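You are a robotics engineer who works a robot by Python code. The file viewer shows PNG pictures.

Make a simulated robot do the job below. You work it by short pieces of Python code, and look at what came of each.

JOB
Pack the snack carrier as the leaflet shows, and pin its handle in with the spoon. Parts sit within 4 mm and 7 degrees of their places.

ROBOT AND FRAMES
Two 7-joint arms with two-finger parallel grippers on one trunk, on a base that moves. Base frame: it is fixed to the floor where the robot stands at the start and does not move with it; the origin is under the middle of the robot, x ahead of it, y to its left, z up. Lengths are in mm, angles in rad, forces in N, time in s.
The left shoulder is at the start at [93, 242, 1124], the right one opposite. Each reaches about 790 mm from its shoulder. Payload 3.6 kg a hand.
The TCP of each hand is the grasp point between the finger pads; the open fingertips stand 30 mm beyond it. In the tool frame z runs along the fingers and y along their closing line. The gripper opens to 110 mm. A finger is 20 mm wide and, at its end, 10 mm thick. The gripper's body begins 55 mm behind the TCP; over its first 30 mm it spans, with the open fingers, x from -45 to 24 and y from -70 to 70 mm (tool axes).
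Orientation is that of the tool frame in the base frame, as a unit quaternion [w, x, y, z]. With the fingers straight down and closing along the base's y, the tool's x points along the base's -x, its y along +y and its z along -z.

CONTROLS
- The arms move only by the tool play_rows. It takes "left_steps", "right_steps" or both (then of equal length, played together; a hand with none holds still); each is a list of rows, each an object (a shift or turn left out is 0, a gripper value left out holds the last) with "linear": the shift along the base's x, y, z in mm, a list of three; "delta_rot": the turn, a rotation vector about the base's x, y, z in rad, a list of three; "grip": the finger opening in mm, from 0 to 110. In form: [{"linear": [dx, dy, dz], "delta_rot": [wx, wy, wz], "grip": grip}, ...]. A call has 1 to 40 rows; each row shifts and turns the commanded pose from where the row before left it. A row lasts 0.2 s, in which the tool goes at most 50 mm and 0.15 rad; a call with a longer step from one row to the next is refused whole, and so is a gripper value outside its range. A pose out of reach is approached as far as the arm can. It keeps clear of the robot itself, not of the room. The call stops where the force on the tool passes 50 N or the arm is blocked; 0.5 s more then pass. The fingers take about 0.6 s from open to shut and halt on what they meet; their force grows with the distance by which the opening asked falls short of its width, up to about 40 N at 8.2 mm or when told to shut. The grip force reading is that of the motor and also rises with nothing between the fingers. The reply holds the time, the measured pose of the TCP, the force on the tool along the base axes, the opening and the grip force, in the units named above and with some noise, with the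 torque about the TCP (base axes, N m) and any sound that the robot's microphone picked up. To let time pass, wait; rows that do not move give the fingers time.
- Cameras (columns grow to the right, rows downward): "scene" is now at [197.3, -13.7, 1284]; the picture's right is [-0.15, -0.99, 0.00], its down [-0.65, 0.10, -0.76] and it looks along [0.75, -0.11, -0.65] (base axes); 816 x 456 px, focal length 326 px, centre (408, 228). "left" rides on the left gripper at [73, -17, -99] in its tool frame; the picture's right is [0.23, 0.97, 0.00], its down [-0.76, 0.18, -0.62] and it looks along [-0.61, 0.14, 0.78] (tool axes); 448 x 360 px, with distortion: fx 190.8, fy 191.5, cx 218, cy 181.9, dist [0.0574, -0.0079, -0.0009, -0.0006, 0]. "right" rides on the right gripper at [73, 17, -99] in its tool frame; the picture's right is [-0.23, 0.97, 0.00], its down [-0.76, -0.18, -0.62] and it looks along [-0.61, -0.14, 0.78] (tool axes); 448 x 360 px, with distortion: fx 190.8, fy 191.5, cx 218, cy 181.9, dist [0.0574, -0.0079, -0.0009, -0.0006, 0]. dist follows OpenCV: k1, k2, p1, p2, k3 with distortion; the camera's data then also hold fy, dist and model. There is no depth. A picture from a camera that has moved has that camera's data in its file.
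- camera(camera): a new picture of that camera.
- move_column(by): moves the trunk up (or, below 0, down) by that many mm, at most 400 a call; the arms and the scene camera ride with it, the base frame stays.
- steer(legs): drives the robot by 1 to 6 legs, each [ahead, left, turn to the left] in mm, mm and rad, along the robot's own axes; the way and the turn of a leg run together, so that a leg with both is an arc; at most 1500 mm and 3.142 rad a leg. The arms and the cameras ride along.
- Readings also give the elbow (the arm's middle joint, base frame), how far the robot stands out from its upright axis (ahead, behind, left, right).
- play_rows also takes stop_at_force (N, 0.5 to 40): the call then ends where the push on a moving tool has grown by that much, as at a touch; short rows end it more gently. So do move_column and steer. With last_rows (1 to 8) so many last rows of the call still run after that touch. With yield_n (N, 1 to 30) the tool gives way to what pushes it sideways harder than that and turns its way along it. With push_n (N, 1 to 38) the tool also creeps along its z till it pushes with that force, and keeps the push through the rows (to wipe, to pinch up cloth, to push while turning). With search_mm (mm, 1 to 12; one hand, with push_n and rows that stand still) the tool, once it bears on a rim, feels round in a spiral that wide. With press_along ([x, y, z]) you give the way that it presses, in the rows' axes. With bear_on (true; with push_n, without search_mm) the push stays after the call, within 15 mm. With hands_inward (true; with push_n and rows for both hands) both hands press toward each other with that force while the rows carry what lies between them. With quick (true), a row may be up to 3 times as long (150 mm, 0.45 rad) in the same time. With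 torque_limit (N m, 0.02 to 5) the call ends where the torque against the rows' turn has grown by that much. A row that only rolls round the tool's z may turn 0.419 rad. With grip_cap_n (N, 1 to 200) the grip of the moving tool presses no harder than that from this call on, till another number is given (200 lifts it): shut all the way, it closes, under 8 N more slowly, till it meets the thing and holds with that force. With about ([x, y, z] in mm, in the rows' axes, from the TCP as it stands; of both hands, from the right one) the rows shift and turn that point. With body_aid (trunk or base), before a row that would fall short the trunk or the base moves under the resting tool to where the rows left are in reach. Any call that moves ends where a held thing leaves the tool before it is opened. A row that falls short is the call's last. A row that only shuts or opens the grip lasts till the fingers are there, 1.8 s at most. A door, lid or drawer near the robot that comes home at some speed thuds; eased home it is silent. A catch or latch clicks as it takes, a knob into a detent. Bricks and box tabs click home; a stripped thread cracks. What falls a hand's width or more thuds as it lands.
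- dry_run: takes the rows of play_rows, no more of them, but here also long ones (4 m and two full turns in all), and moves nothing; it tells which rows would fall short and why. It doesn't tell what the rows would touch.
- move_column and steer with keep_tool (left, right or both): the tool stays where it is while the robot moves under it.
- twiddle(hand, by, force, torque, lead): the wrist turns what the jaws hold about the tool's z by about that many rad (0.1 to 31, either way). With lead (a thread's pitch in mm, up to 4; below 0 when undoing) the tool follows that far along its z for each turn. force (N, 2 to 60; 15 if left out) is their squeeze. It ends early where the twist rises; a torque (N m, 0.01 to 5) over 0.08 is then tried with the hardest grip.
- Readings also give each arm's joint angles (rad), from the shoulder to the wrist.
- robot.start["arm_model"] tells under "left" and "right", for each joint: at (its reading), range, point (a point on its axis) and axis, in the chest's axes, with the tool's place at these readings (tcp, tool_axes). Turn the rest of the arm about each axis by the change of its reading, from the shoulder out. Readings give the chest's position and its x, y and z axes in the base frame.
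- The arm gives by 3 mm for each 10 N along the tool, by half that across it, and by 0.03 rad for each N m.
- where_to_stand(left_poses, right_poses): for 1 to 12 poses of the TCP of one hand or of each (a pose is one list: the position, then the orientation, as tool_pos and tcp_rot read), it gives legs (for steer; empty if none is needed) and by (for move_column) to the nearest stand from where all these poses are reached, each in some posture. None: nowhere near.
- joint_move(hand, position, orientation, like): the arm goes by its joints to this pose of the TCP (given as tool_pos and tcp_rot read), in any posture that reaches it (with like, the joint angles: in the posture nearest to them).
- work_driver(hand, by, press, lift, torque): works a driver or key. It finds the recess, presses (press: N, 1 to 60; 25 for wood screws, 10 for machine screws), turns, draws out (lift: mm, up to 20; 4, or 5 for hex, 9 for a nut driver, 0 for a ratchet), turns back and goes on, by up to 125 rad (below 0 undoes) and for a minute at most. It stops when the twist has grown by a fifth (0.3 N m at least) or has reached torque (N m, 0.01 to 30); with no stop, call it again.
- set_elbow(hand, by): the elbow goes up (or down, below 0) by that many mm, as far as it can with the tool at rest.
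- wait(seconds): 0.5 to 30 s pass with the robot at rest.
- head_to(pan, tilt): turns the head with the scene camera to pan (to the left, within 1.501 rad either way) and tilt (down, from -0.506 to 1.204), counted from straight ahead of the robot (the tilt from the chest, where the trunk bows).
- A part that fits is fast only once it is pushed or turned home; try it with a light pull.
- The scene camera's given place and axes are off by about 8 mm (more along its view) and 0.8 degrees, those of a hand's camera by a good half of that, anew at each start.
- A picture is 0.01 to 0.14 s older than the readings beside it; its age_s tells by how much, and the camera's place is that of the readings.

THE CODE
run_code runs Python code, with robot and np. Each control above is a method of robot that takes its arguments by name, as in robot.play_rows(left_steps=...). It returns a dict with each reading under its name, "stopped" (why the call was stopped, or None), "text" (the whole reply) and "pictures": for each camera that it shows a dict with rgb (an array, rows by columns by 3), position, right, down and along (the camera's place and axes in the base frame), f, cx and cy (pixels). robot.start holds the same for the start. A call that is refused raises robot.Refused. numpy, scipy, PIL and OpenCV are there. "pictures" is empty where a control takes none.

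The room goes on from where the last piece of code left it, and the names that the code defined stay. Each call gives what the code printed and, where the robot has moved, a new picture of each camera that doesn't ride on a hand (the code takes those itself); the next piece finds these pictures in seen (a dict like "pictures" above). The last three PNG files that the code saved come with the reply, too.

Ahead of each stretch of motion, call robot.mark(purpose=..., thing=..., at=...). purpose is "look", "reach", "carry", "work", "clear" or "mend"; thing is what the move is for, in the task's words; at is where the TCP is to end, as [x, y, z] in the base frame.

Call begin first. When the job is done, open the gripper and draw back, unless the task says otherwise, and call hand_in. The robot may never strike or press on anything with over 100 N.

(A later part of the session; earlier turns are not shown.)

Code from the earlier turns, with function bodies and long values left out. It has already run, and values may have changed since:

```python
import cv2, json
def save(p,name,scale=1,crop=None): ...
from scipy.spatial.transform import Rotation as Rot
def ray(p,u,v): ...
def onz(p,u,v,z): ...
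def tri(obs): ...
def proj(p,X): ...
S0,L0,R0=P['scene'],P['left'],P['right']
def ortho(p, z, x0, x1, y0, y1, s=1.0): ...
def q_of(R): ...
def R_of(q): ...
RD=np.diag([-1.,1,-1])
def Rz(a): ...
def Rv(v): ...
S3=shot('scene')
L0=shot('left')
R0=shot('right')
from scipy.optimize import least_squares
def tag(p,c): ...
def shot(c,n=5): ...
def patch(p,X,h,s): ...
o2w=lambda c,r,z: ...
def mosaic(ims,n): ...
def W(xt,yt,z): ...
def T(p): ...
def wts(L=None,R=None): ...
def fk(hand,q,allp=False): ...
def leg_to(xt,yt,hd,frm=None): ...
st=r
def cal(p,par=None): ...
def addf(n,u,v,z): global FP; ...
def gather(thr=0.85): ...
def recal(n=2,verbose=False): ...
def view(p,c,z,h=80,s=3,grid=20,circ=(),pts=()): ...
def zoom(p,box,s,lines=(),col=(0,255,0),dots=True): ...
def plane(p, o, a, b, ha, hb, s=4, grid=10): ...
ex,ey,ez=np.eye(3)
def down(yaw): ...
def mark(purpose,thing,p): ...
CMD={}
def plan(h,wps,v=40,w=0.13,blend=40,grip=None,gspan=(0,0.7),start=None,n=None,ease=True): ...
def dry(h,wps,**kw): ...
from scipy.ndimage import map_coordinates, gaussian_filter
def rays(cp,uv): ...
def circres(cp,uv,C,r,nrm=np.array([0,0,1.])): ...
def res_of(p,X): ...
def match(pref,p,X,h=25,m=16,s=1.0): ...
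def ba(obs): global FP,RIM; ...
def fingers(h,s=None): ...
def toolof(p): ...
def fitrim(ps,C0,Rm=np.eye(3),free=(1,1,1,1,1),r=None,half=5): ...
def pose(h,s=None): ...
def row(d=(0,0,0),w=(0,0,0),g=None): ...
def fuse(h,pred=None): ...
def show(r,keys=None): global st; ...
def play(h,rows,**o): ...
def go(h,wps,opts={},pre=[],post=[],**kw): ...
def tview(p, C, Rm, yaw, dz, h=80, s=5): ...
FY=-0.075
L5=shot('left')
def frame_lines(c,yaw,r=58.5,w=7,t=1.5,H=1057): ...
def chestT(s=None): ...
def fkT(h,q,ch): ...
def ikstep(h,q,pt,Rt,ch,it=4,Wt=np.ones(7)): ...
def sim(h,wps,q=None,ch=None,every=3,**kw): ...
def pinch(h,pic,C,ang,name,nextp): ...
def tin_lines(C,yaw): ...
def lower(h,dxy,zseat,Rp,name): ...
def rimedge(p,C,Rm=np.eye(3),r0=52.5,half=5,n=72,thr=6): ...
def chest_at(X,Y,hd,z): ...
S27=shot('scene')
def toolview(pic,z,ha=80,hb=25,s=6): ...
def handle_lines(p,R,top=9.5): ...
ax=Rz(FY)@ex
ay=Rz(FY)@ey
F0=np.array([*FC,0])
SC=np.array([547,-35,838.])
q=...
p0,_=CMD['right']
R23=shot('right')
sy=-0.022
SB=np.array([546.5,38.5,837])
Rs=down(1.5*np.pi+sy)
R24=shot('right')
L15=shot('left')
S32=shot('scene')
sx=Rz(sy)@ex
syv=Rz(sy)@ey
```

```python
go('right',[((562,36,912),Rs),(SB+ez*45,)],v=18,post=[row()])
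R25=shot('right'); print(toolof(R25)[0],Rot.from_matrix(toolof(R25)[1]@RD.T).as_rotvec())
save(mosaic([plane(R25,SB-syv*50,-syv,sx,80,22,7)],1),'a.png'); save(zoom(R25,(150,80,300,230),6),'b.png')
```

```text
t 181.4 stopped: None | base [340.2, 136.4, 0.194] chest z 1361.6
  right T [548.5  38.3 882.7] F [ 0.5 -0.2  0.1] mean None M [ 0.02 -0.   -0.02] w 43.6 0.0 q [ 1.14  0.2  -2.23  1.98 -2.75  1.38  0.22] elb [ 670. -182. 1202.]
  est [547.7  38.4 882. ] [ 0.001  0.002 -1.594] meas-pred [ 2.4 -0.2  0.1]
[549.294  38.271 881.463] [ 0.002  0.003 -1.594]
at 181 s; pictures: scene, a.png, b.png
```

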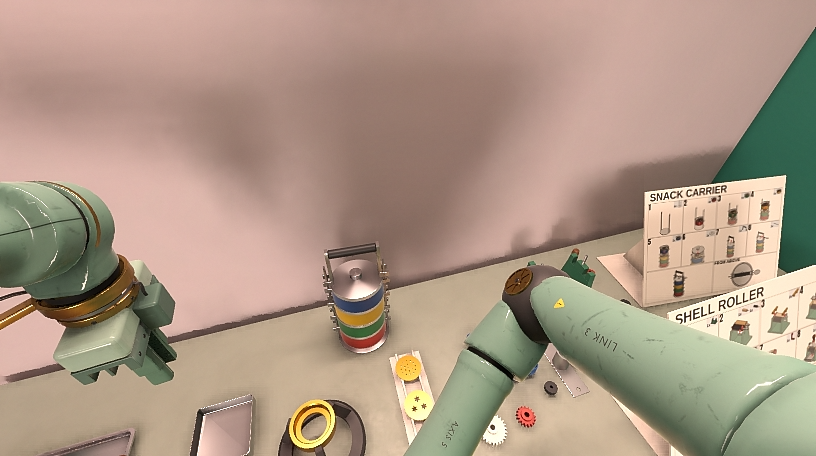

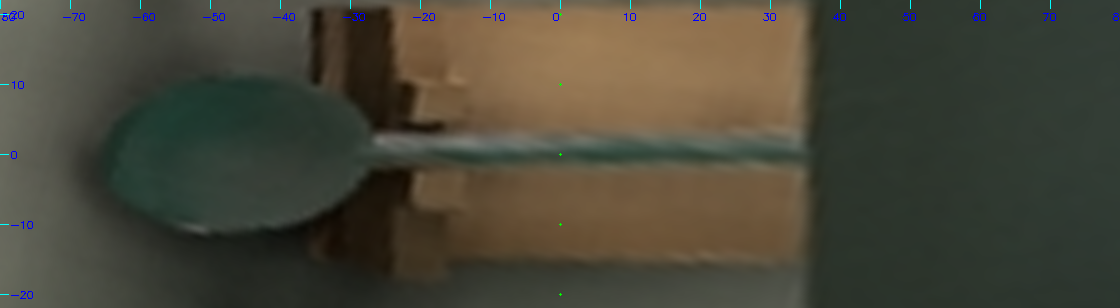

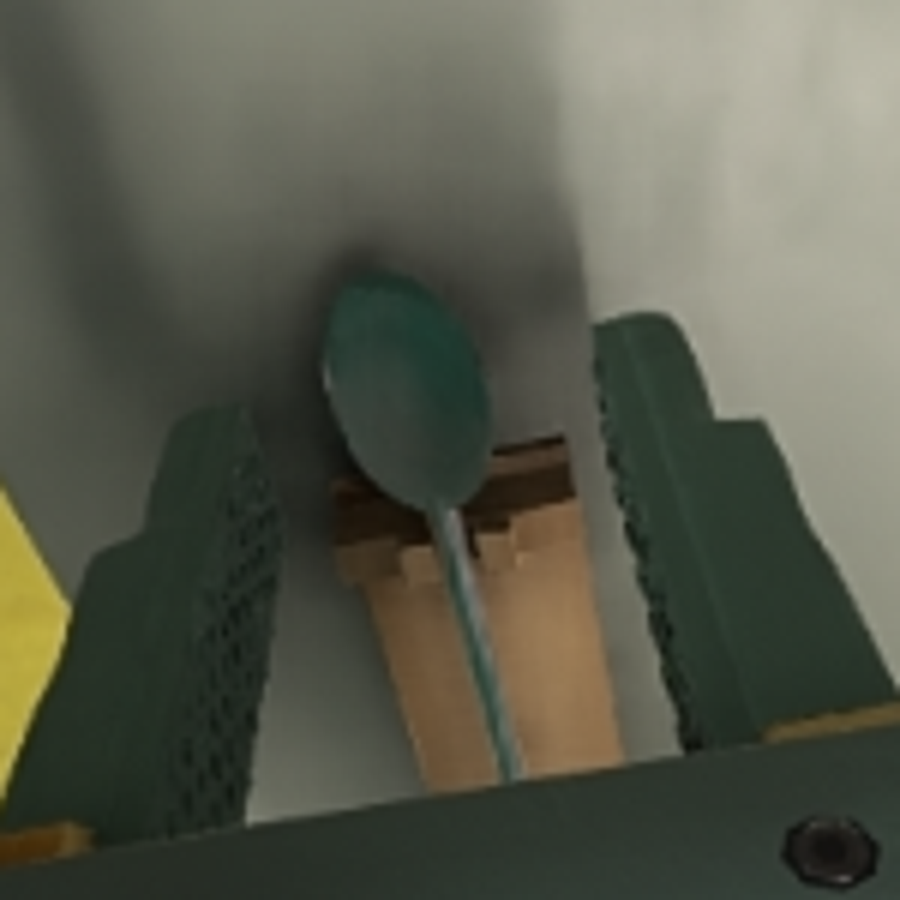

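```python
p0,_=CMD['right']; t=np.array([p0[0]-1.8,p0[1]-2.7,859.5])
dry('right',[(t+[0,0,12],Rs),(t,)],v=8)
r=go('right',[(t+[0,0,12],Rs),(t,)],v=8,blend=5,grip=34,ease=False,opts=dict(stop_at_force=4))
assert not r['stopped']
R26=shot('right')
save(mosaic([toolview(R26,20.5,70,22,8)],1),'a.png')
```

```text
5 every row is in reach
t 182.7 stopped: None | base [340.2, 136.4, 0.194] chest z 1361.6
  right T [546.9  36.2 860. ] F [-0.7 -0.4  0.4] mean None M [ 0.    0.   -0.01] w 34.7 0.0 q [ 1.09  0.19 -2.25  1.91 -2.77  1.35  0.22] elb [ 663. -181. 1189.]
  est [546.2  36.  859.6] [-0.001 -0.002 -1.594] meas-pred [0.8 0.9 0.3]
at 183 s; pictures: scene, a.png
```

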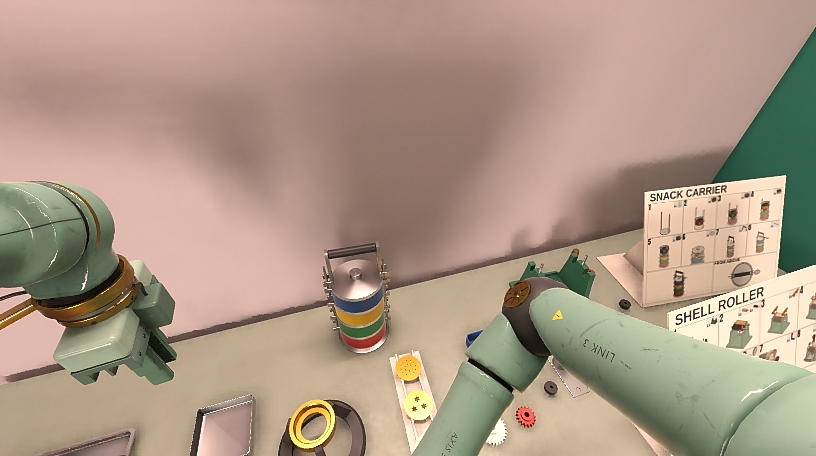

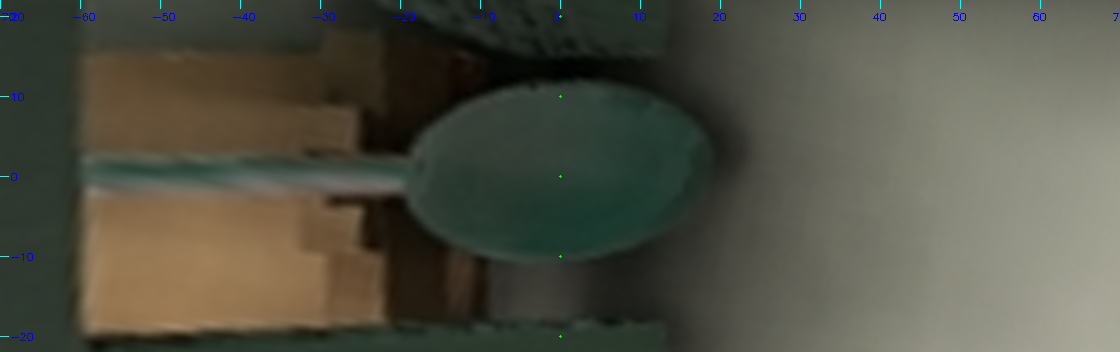

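```python
play('right',[row(g=0),row()],grip_cap_n=20)
R27=shot('right')
mark('carry','spoon',(944,-235,1059))
play('right',[row((0,0,3)),row((0.5,0,8)),row((4,0,12)),row((8,0,12)),row((5,0,5)),row()])
R28=shot('right'); L16=shot('left')
save(mosaic([toolview(q_,20.5,70,22,8) for q_ in(R26,R27,R28)],1),'a.png'); save(zoom(L16,(60,100,190,210),7),'b.png')
```

```text
t 183.8 stopped: None | base [340.2, 136.4, 0.194] chest z 1361.6
  right T [547.3  36.2 860.2] F [ 0.   0.2 -0.5] mean [0.14, 0.04, -0.17] M [-0.01 -0.01 -0.02] w 21.7 17.9 q [ 1.09  0.2  -2.25  1.91 -2.77  1.34  0.21] elb [ 663. -184. 1193.]
  est [546.4  36.1 859.6] [-0.001 -0.001 -1.593] meas-pred [0.8 0.3 0.1]
t 185.2 stopped: None | base [340.2, 136.4, 0.194] chest z 1361.6
  right T [564.4  36.5 897.3] F [-0.3  0.2 -0.3] mean None M [0.01 0.03 0.  ] w 21.7 18.0 q [ 1.19  0.22 -2.21  2.01 -2.7   1.39  0.18] elb [ 677. -189. 1219.]
  est [564.   36.2 898.9] [-0.002 -0.    -1.593] meas-pred [ 0.2  0.6 -2.5]
at 185 s; pictures: scene, a.png, b.png
```

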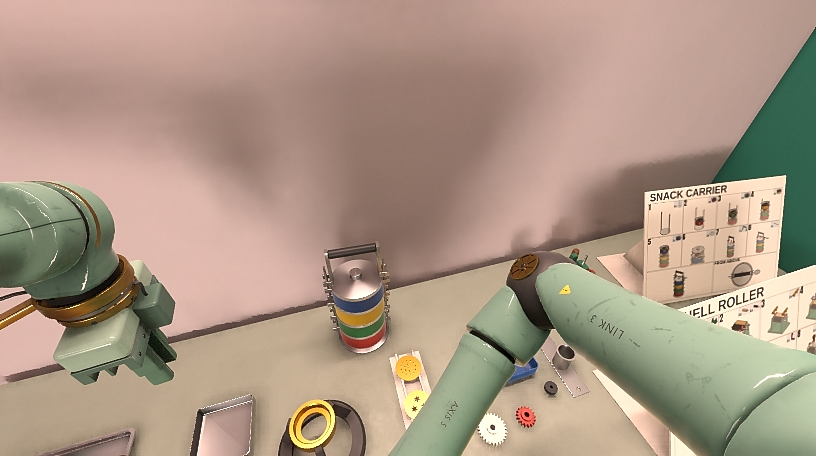

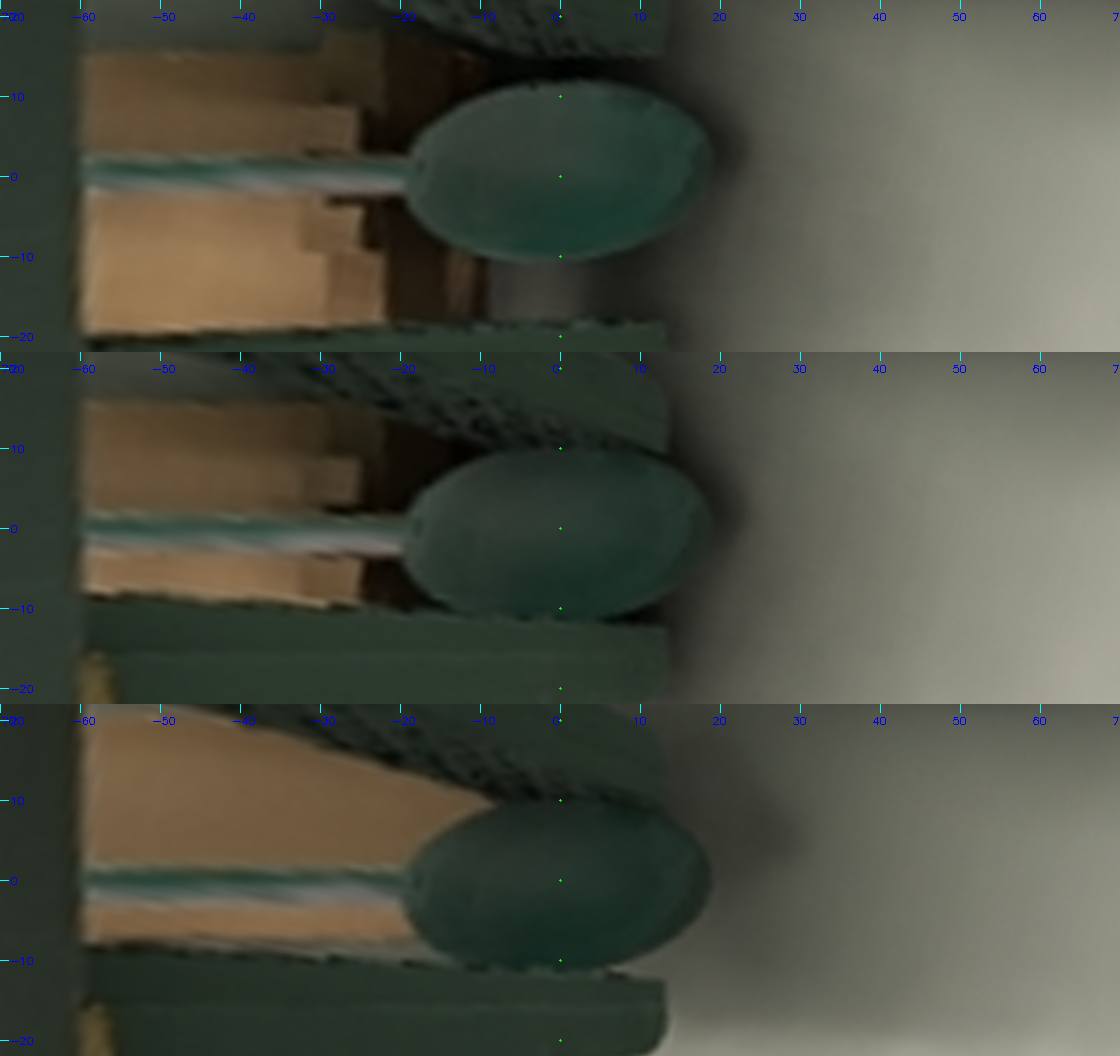

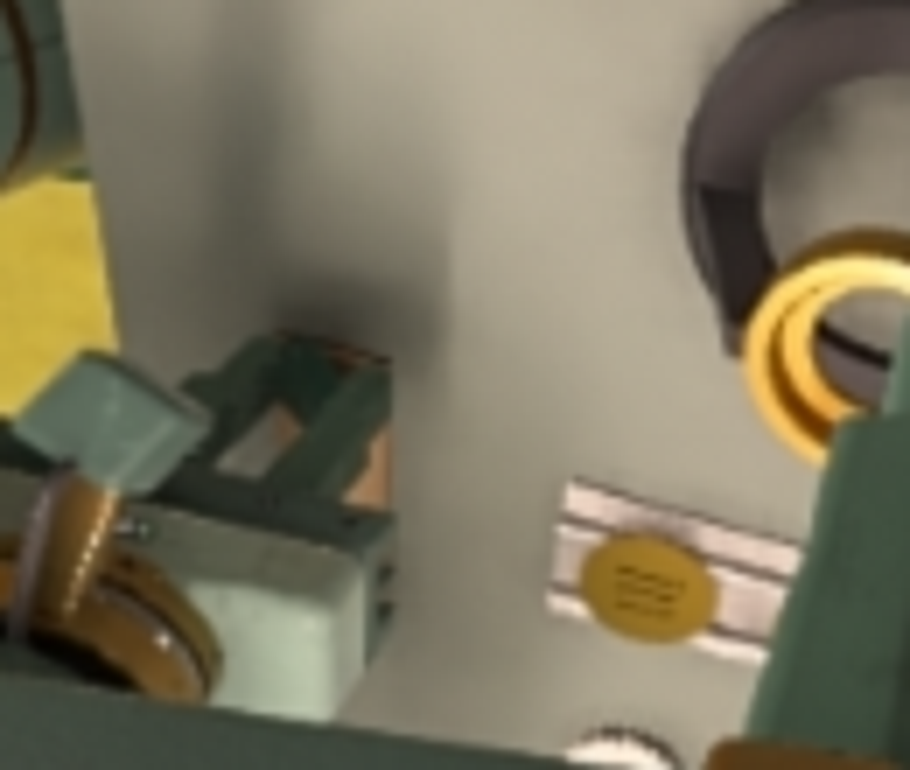

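```python
def bowlfit(pic,o,a,b,dbg=False):
    s=8; im=plane(pic,o,a,b,30,20,s,1000).astype(float)
    g=gaussian_filter(np.log(im[...,0]+8)-np.log(im[...,1]+8),2); L=gaussian_filter(np.log(im.sum(2)+20),2)
    pts=[]
    for an in np.arange(0,6.283,0.06):
        ks=np.linspace(0.75,1.25,101); x=19*np.cos(an)*ks; y=11.3*np.sin(an)*ks
        c=[(20-y)*s,(30+x)*s]; d=np.abs(np.gradient(map_coordinates(g,c,order=1)))+0.7*np.abs(np.gradient(map_coordinates(L,c,order=1))); d=gaussian_filter(d,3); i=d.argmax(); pts.append((x[i],y[i]))
    pts=np.array(pts)
    def res(v):
        M=np.array([[v[2],v[4]],[v[4],v[3]]]); e=pts-v[:2]; return (np.sqrt(np.einsum('ij,jk,ik->i',e,np.linalg.inv(M),e))-1)*14/0.2
    r=least_squares(res,[0,0,361,127,0],loss='cauchy',x_scale=[1,1,30,20,20]); v=r.x
    n=np.cross(a,b); cv=cal(pic)['position']-o; kx=-(cv@a)/(cv@n); ky=-(cv@b)/(cv@n)
    Qzz=22; Qyz=v[4]/kx-ky*Qzz; Qyy=v[3]-2*ky*Qyz-ky*ky*Qzz
    print('ellipse',v.round(1),'inl',int((abs(r.fun)<1.5).sum()),'k',round(kx,2),round(ky,2),'Qyz',round(Qyz,1),'halfwidth',round(np.sqrt(Qyy),1),'roll',round(0.5*np.arctan2(2*Qyz,Qyy-Qzz),3))
    return v
for q_ in(R26,R27,R28):
    p,R=toolof(q_); bowlfit(q_,p+R[:,2]*20.5,R[:,0],-R[:,1])
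bowlfit(R25,np.array([547,35.6,839.5]),syv,-sx)
Rh=down(np.pi/2+FY); lean=Rv(ay*-0.24); Ri=lean@Rh; print(Ri)
HR=np.array([957.0,-52.3,1038.7]); pre=HR-ay*(166+22)-Ri@[0,0,20.5]; print(pre)
wps=[((680,-50,985),down(1.38*np.pi)),((790,-170,1055),down(np.pi)),((900,-238,1064),down(0.62*np.pi)),(pre,Ri)]
q=sim('right',wps+[(pre+ay*162,)],every=5); dry('right',wps+[(pre+ay*162,)],w=0.145)
```

```text
ellipse [ -0.7   0.7 382.8 134.6  21.4] inl 77 k -0.59 0.12 Qyz -39.1 halfwidth 12.0 roll -0.285
ellipse [ -0.9  -0.7 388.2 137.2  19.7] inl 55 k -0.59 0.12 Qyz -36.2 halfwidth 12.1 roll -0.265
ellipse [ -0.4  -0.6 371.  123.8  22.3] inl 76 k -0.59 0.12 Qyz -40.5 halfwidth 11.6 roll -0.314
code65:11: RuntimeWarning: invalid value encountered in sqrt
  M=np.array([[v[2],v[4]],[v[4],v[3]]]); e=pts-v[:2]; return (np.sqrt(np.einsum('ij,jk,ik->i',e,np.linalg.inv(M),e))-1)*14/0.2
ellipse [ -0.1   0.2 374.2 125.6  16.1] inl 72 k -0.52 0.12 Qyz -33.8 halfwidth 11.6 roll -0.272
[[-0.075 -0.969  0.237]
 [-0.997  0.073 -0.018]
 [-0.    -0.238 -0.971]]
[ 938.054 -239.406 1058.612]
0 [573.  29. 903.] elb [ 684. -204. 1223.] q [ 1.21  0.26 -2.2   2.03 -2.68  1.38  0.18] err 0.0
5 [689. -60. 991.] elb [ 669. -320. 1306.] q [ 1.46  0.66 -2.05  2.1  -2.37  1.37  0.11] err 0.0
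10 [ 748. -124. 1028.] elb [ 636. -369. 1324.] q [ 1.5   0.86 -1.92  2.01 -2.24  1.45  0.37] err 0.0
15 [ 806. -180. 1056.] elb [ 621. -385. 1332.] q [ 1.52  0.94 -1.81  1.81 -2.15  1.53  0.67] err 0.0
20 [ 865. -216. 1061.] elb [ 633. -372. 1325.] q [ 1.48  0.88 -1.72  1.52 -2.11  1.57  1.05] err 0.0
25 [ 919. -239. 1061.] elb [ 641. -361. 1312.] q [ 1.42  0.83 -1.61  1.32 -2.15  1.49  1.55] err 0.0
30 [ 947. -121. 1059.] elb [ 681. -296. 1298.] q [ 1.39  0.59 -1.59  1.31 -2.33  1.47  2.05] err 0.0
32 [ 950.  -78. 1059.] elb [ 693. -264. 1296.] q [ 1.4   0.48 -1.59  1.25 -2.35  1.49  2.09] err 0.0
31 every row is in reach
at 185 s; pictures: scene
```

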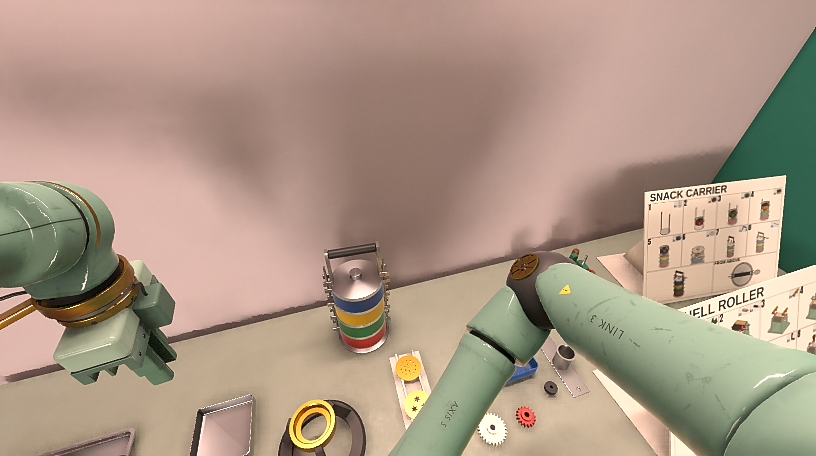

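```python
Ri=Rv(ay*-0.27)@Rh; pre=HR-ay*(166+20)-Ri@[0,0,20.5]
wps=[((680,-50,985),down(1.38*np.pi)),((790,-170,1055),down(np.pi)),((900,-238,1064),Rv(ay*-0.2)@down(0.62*np.pi)),(pre,Ri)]
go('right',wps,w=0.145,post=[row(),row()])
R29=shot('right'); S33=shot('scene',8); L17=shot('left')
def spoon_lines(p,R,dy=0.5,dz=20.5):
    return [[p+R@[x,dy,dz] for x in np.arange(-166,20,11.5)]]
p,R=CMD['right']
save(zoom(S33,(310,200,490,320),7,spoon_lines(p,R)+[[HR,HR+ay*120]]),'c.png'); save(zoom(R29,(140,80,320,230),6),'b.png')
save(mosaic([toolview(q_,20.5,70,16,8) for q_ in(R28,R29)],1),'a.png')
print(toolof(R29)[0])
```

```text
t 190.3 stopped: stopped in row 24 (right hand): the held thing left the tool; the commanded pose is now the measured one | base [340.2, 136.4, 0.194] chest z 1361.4
  right T [ 915.1 -236.5 1060.9] F [ 0.5 -0.3  0.4] mean None M [-0.03 -0.02  0.04] w 0.2 0.0 q [ 1.38  0.89 -1.58  1.45 -2.25  1.42  1.61] elb [ 624. -372. 1308.]
  > heard: thud
  est [ 914.5 -237.4 1061.4] [-0.203 -0.145  1.779] meas-pred None
[ 913.817 -238.229 1061.841]
at 190 s; pictures: scene, c.png, b.png, a.png
```

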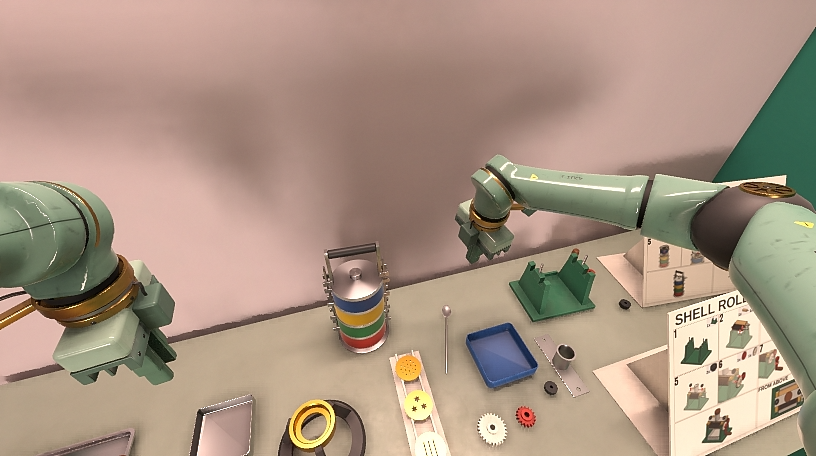

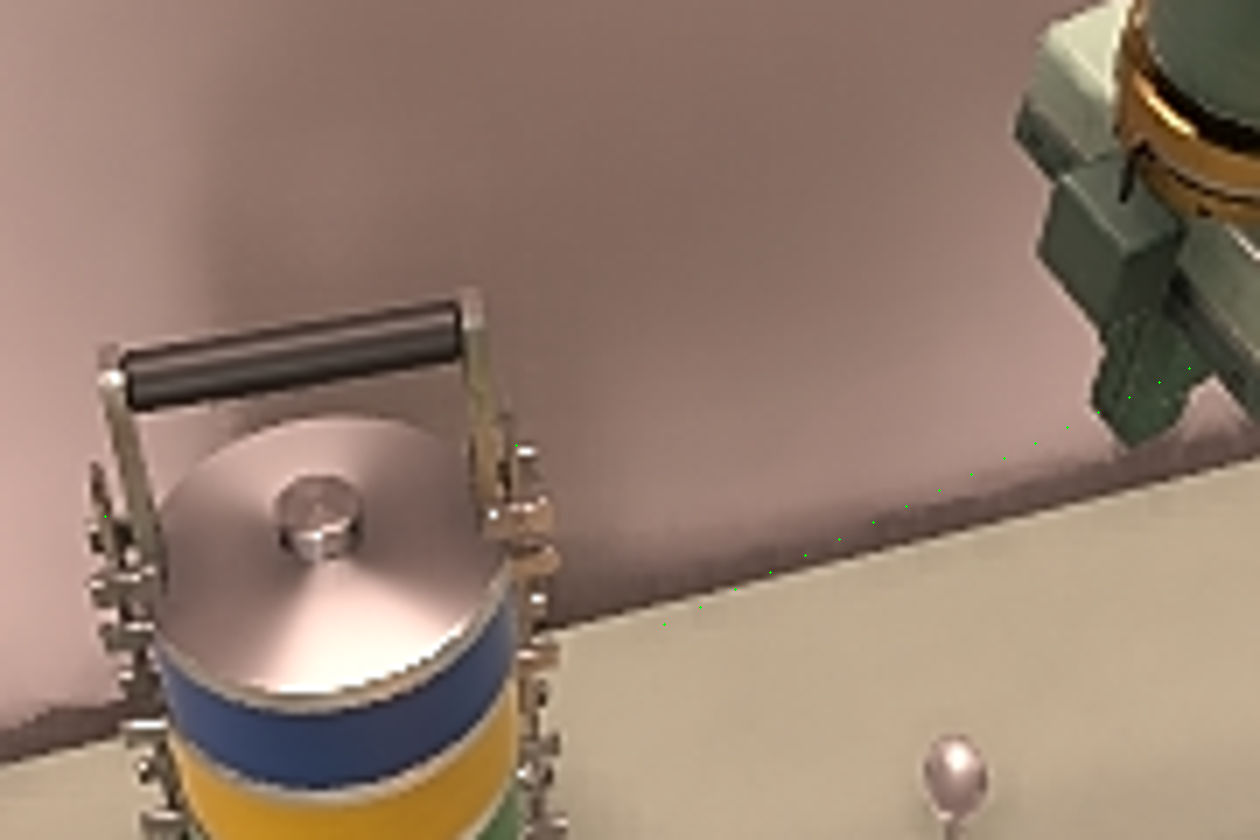

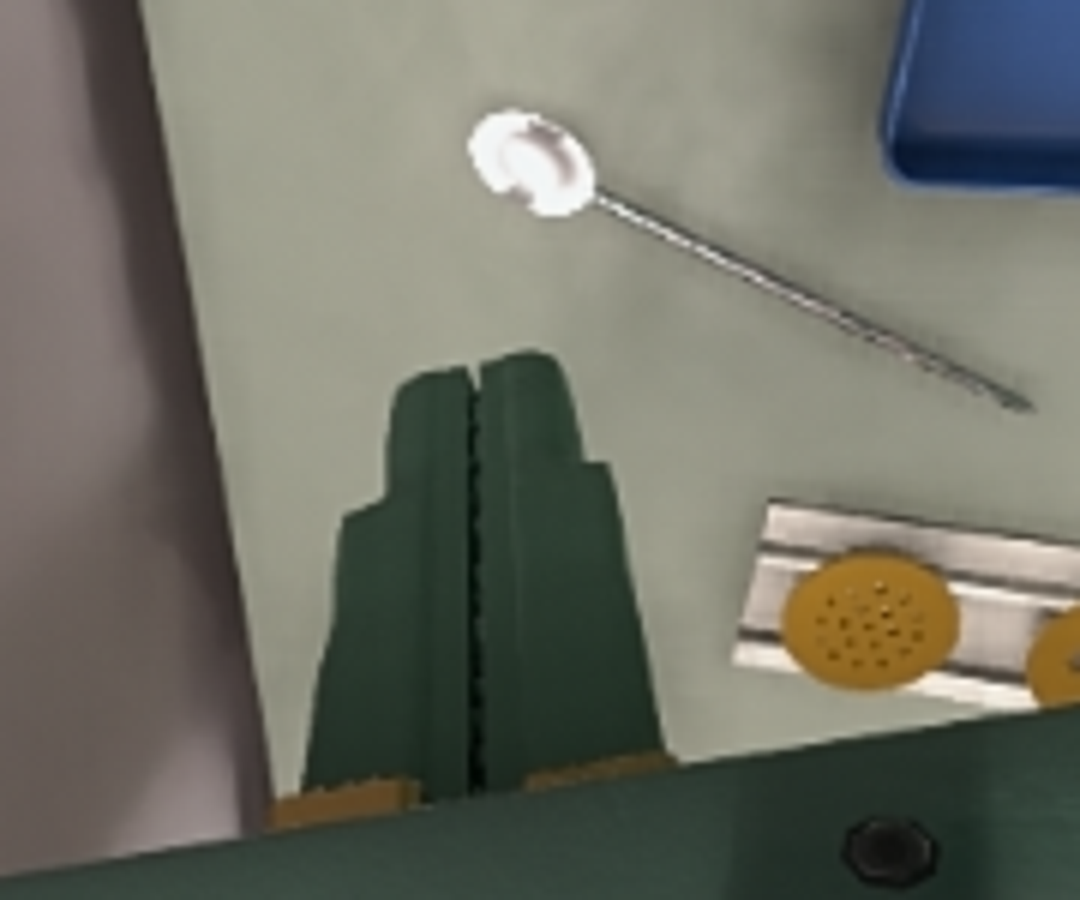

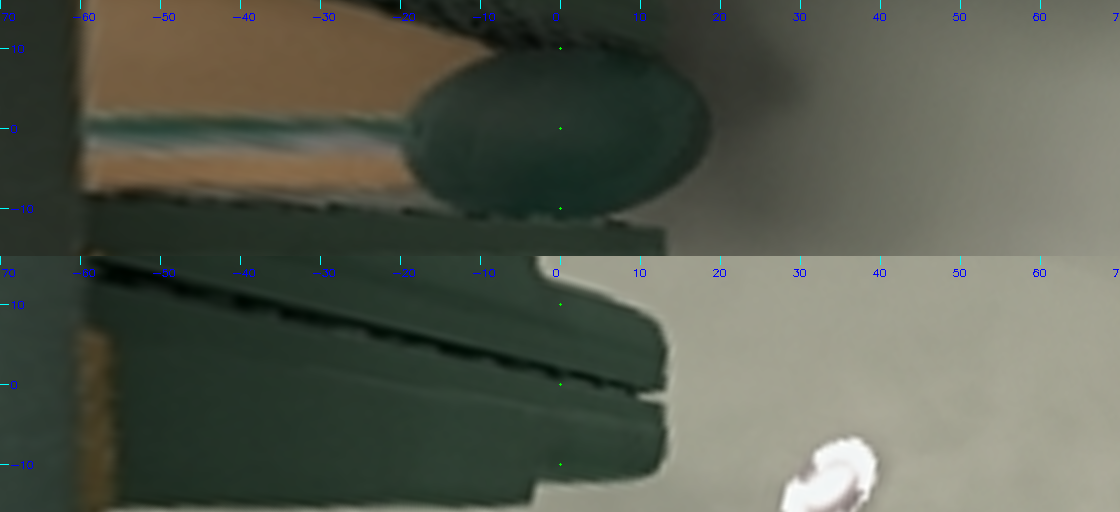

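```python
d=np.abs(S33['rgb'].astype(int)-S32['rgb'].astype(int)).clip(0,80)*3
save(mosaic([zoom(S27,(380,260,620,456),2.6),zoom(S33,(380,260,620,456),2.6)],2),'a.png')
B=onz(cal(R29),140+531/6,80+163/6,821); Tp=onz(cal(R29),140+1034/6,80+409/6,819); print(B,Tp,np.linalg.norm(B-Tp))
print(onz(cal(S33),446.6,310.8,821),onz(cal(S33),446,375,819))
u=(Tp-B)*[1,1,0]; u/=np.linalg.norm(u); n_=np.cross(ez,u)
save(mosaic([plane(q_,B+u*70,u,n_,105,20,5) for q_ in(R29,S33)],1),'b.png')
```

```text
[ 950.862 -207.845  821.   ] [ 795.522 -141.775  819.   ] 168.81834293515757
[ 952.749 -207.656  821.   ] [ 796.541 -140.557  819.   ]
at 190 s; pictures: a.png, b.png
```

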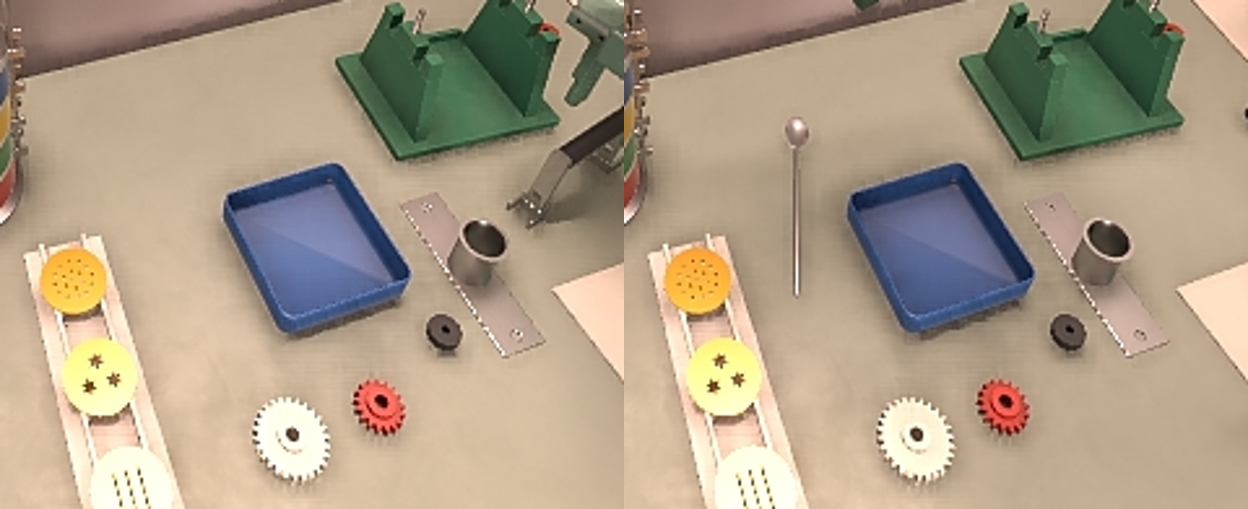

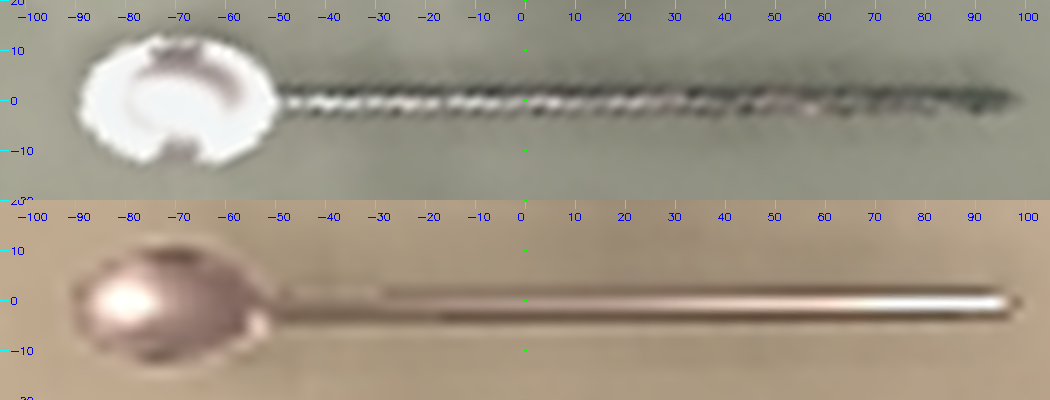

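```python
yw=np.arctan2(u[1],u[0]); Rs=down(yw); G=B+u*30.5; G[2]=847; print(yw,G)
mark('mend','spoon',G)
show(robot.move_column(by=-120,keep_tool='left')); fuse('left'); fuse('right')
go('right',[(G+ez*50,Rs),(G+ez*22,)],grip=22,w=0.145,post=[row()])
R30=shot('right'); S34=shot('scene'); p,R=toolof(R30); print(p,Rot.from_matrix(R@Rs.T).as_rotvec())
save(mosaic([toolview(R30,p[2]-820.5,85,16,7)],1),'a.png'); save(zoom(R30,(140,60,320,230),5),'b.png')
```

```text
2.73944668177102 [ 922.795 -195.908  847.   ]
t 192.8 stopped: None | base [340.2, 136.4, 0.194] chest z 1241.8
  left T [ 766.7  265.5 1171.2] F [-0.5 -0.1  0.1] mean None M [-0.01  0.02  0.  ] w 15.9 0.0 q [ 2.11  0.73 -1.7   1.96  2.56 -1.95  0.32] elb [ 625.  522. 1341.]
  right T [ 914.1 -238.3  940.2] F [-0.1  0.2 -0.1] mean None M [0.01 0.02 0.  ] w 0.2 0.1 q [ 1.24  0.94 -1.3   1.57 -2.44  1.58  1.56] elb [ 628. -383. 1159.]
  est [ 767.2  265.8 1170.9] [ 0.004  0.001 -1.491] meas-pred None
  est [ 914.4 -238.1  940.8] [-0.204 -0.146  1.782] meas-pred None
t 195.5 stopped: None | base [340.2, 136.4, 0.194] chest z 1241.7
  right T [ 922.5 -195.3  869.3] F [ 0.5  0.6 -0.1] mean None M [-0.01  0.01  0.02] w 22.1 0.1 q [ 1.29  0.69 -1.5   1.2  -2.24  1.55  0.53] elb [ 675. -319. 1145.]
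  est [ 922.7 -195.7  869. ] [ 0.001 -0.004  2.737] meas-pred [-0.3  0.3 -0.1]
[ 922.595 -195.816  868.526] [ 0.006  0.001 -0.005]
at 195 s; pictures: scene, a.png, b.png
```

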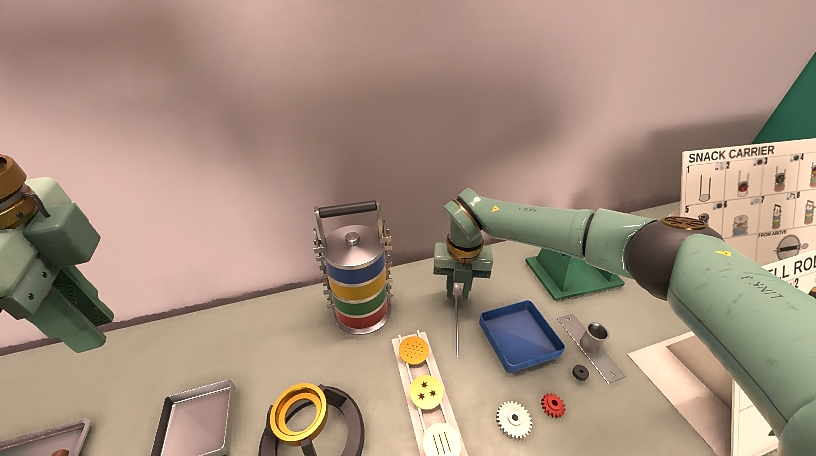

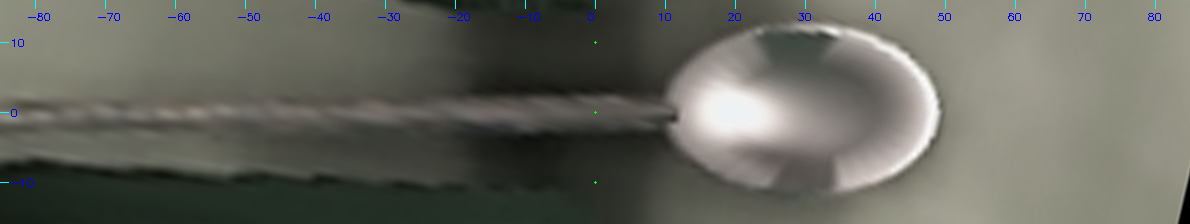

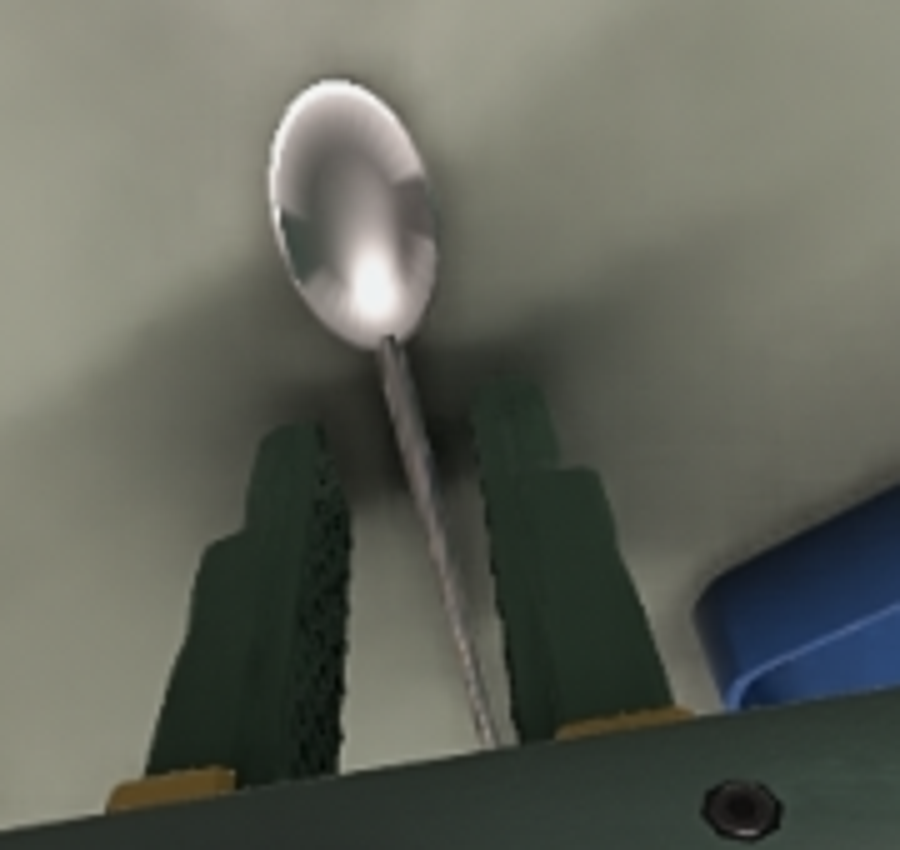

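```python
p0,_=CMD['right']; t=p0+u*0.7; t[2]=0
r=go('right',[(t+ez*853,Rs)],v=8,ease=False,grip=16)
r=go('right',[(t+ez*843,Rs)],v=1.5,ease=False,opts=dict(stop_at_force=2.5))
print(CMD['right'][0])
R31=shot('right'); save(toolview(R31,26,70,16,8),'a.png')
```

```text
t 196.4 stopped: None | base [340.2, 136.4, 0.194] chest z 1241.7
  right T [ 921.5 -194.2  853.4] F [-0.1 -0.2 -0.2] mean None M [-0.   -0.02 -0.02] w 14.8 0.1 q [ 1.26  0.67 -1.5   1.18 -2.25  1.52  0.53] elb [ 672. -312. 1136.]
  est [ 922.  -195.3  853. ] [-0.     0.001  2.741] meas-pred [0.1 0.6 0.1]
t 197.7 stopped: stopped in row 4 (right hand): the force on the tool changed by as much as was asked; the commanded pose now lies on the row's line, as far along as the tool got | base [340.3, 136.4, 0.194] chest z 1241.6
  right T [ 922.7 -194.5  849.6] F [-0.8  0.1  0.1] mean None M [-0.04 -0.02  0.  ] w 14.8 0.0 q [ 1.26  0.66 -1.5   1.16 -2.25  1.51  0.53] elb [ 674. -312. 1132.]
  est [ 922.6 -194.3  849.7] [-0.001  0.001  2.744] meas-pred None
[ 922.648 -194.258  849.743]
at 198 s; pictures: scene, a.png
```

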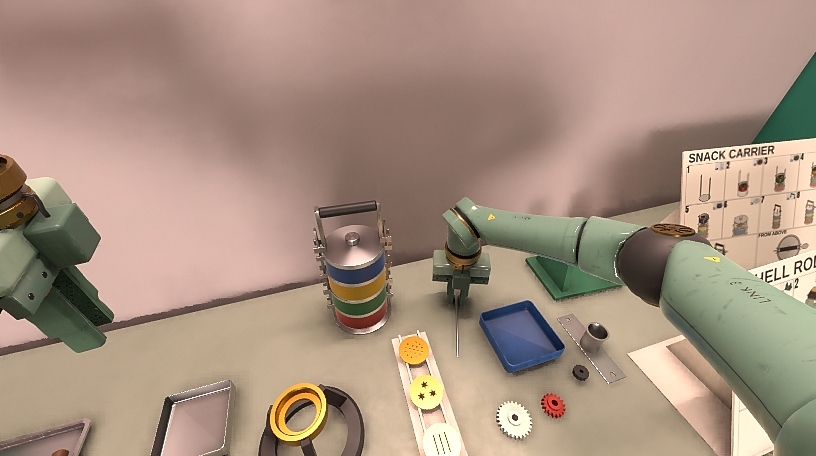

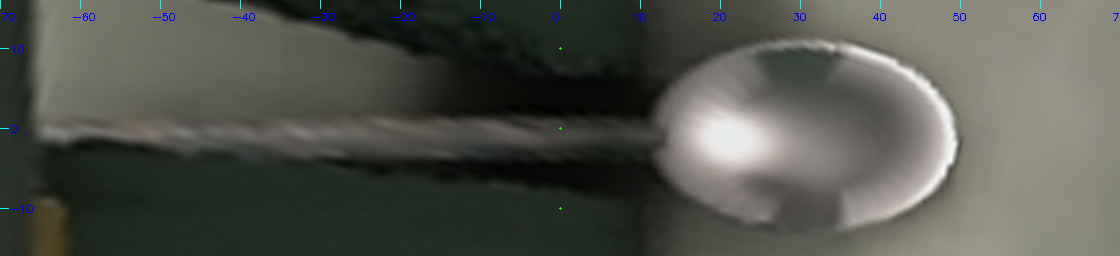

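```python
play('right',[row((0,0,-0.5)),row(),row(g=0),row(),row()],grip_cap_n=200)
R32=shot('right')
if 2<st['right_width']<7:
    mark('carry','spoon',(945,-210,1065))
    play('right',[row((0,0,z)) for z in(3,8,12,12,7)]+[row(),row()])
R33=shot('right'); S35=shot('scene')
save(mosaic([toolview(q_,26.5,70,16,8) for q_ in(R31,R32,R33)],1),'a.png')
def spoon_lines(p,R,dy=0.3,dz=26.5):
    return [[p+R@[x,dy,dz] for x in np.arange(-136,50,11.5)]]
save(zoom(S35,(410,240,510,370),7,spoon_lines(*CMD['right'])),'b.png')
```

```text
t 199.0 stopped: None | base [340.2, 136.4, 0.194] chest z 1241.7
  right T [ 923.1 -194.   849.6] F [ 0.3 -0.3 -0.2] mean [-0.12, 0.04, 0.32] M [-0.01 -0.01 -0.01] w 3.4 39.7 q [ 1.26  0.66 -1.5   1.16 -2.25  1.51  0.53] elb [ 676. -314. 1133.]
  est [ 922.8 -194.2  850. ] [0.001 0.002 2.74 ] meas-pred [0.3 0.1 1.5]
t 200.5 stopped: None | base [340.2, 136.4, 0.194] chest z 1241.7
  right T [ 922.1 -194.8  892. ] F [-0.2 -0.5 -0.5] mean [-0.02, -0.25, -0.12] M [ 0.01 -0.03  0.01] w 3.4 40.3 q [ 1.34  0.71 -1.51  1.26 -2.25  1.6   0.54] elb [ 675. -322. 1155.]
  est [ 922.5 -194.4  892.1] [0.002 0.002 2.738] meas-pred [-1.1 -0.7  0.4]
at 201 s; pictures: scene, a.png, b.png
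```

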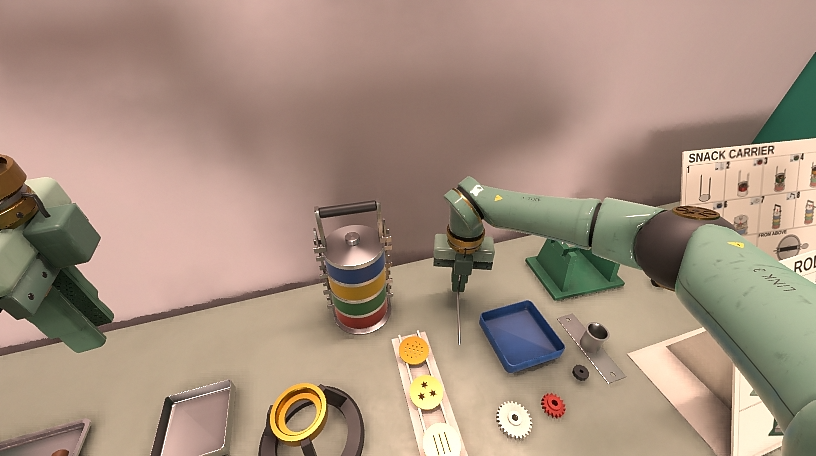

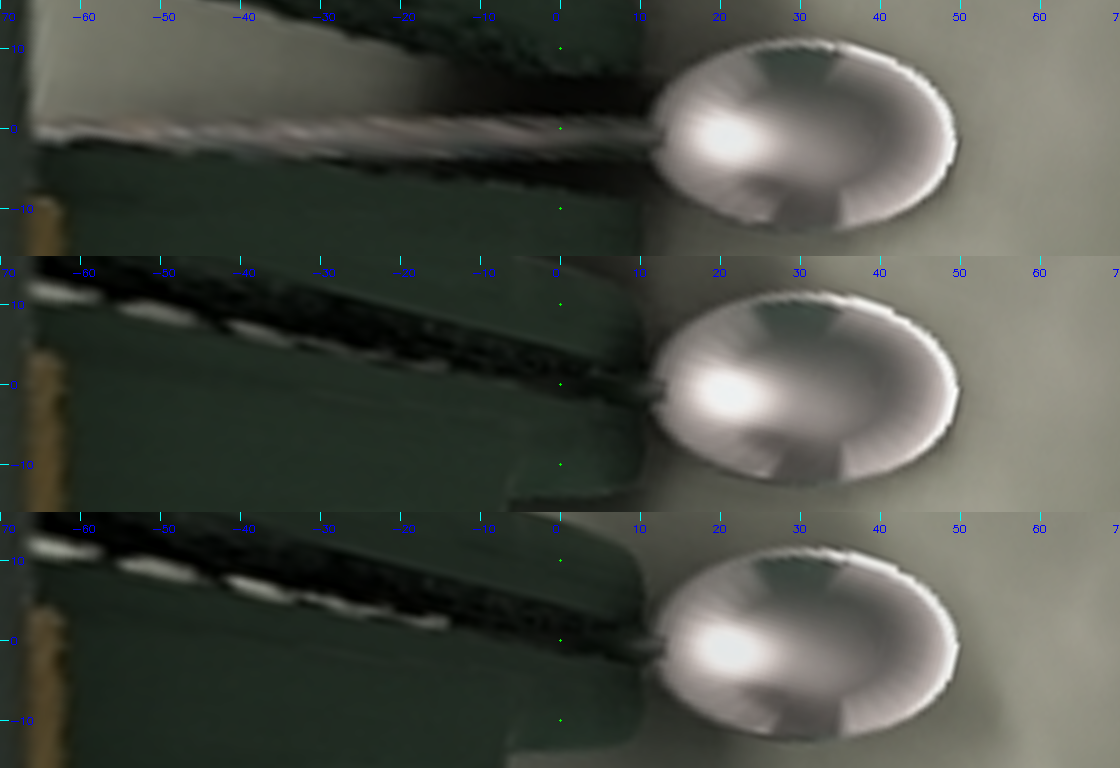

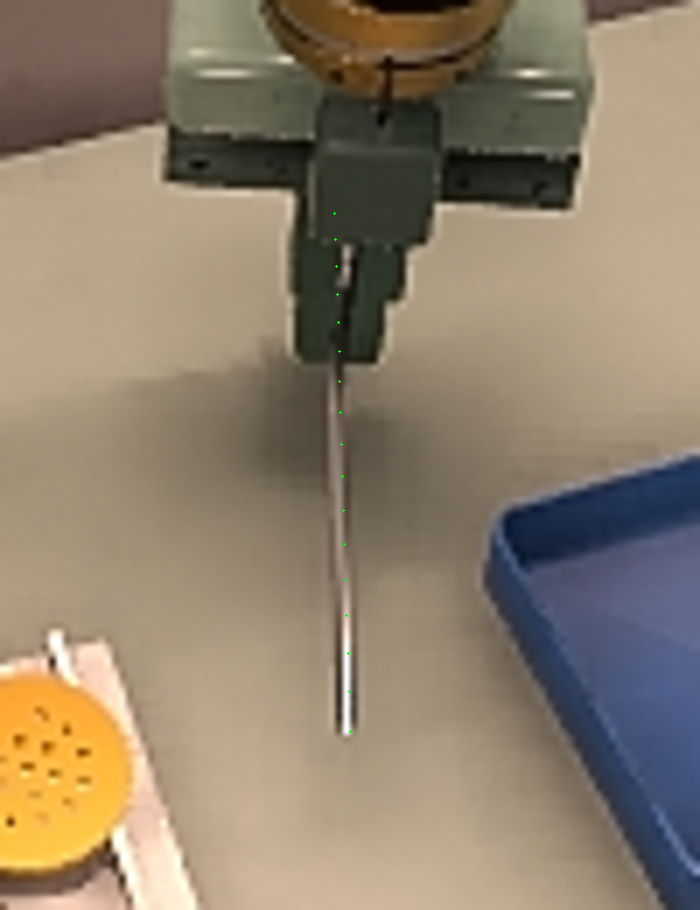

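```python
Ri=Rv(ax*0.01)@Rh; TIP=np.array([-136,0,28.]); pre=HR-ay*15-Ri@TIP; print(pre,Ri@TIP)
go('right',[((935,-218,1030),down(np.pi/2+0.25)),(pre,Ri)],v=25,w=0.11,post=[row(),row()])
R34=shot('right'); S36=shot('scene',8); L18=shot('left'); print(toolof(R34)[0],Rot.from_matrix(toolof(R34)[1]@Ri.T).as_rotvec())
def sideview(pic,c=0,ha=150,hb=25,s=5): 
    # plane through the holes' axis, square to the line of sight
    o=HR+ay*c; v=cal(pic)['position']-o; v-=ay*(v@ay); b=np.cross(ay,v/np.linalg.norm(v)); b*=np.sign(b[2])
    im=plane(pic,o,-ay,b,ha,hb,s)
    for k in range(0,im.shape[1],25): cv2.circle(im,(k,int(hb*s)),1,(0,255,0),-1)
    return im,b
im,bv=sideview(S36); print(bv)
save(im,'c.png'); save(zoom(R34,(150,80,310,230),6,[[HR-ez*z for z in range(0,230,15)]]),'b.png')
save(mosaic([toolview(q_,26.5,70,16,8) for q_ in(R33,R34)],1),'a.png')
```

```text
[ 945.665 -203.148 1065.339] [ 10.211 135.89  -26.639]
t 204.9 stopped: None | base [340.2, 136.4, 0.194] chest z 1241.7
  right T [ 945.9 -204.3 1065.6] F [ 1.   0.9 -1.3] mean [0.15, 0.13, -0.03] M [ 0.02 -0.   -0.02] w 3.4 40.1 q [ 1.61  0.73 -1.4   1.25 -2.35  2.07  1.5 ] elb [ 682. -329. 1228.]
  est [ 945.6 -203.7 1065.4] [ 0.008 -0.007  1.497] meas-pred [-0.3 -1.8  0.2]
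[ 944.785 -205.665 1065.441] [-0.001  0.004  0.003]
[ 0.627 -0.047  0.777]
at 205 s; pictures: scene, c.png, b.png, a.png
```

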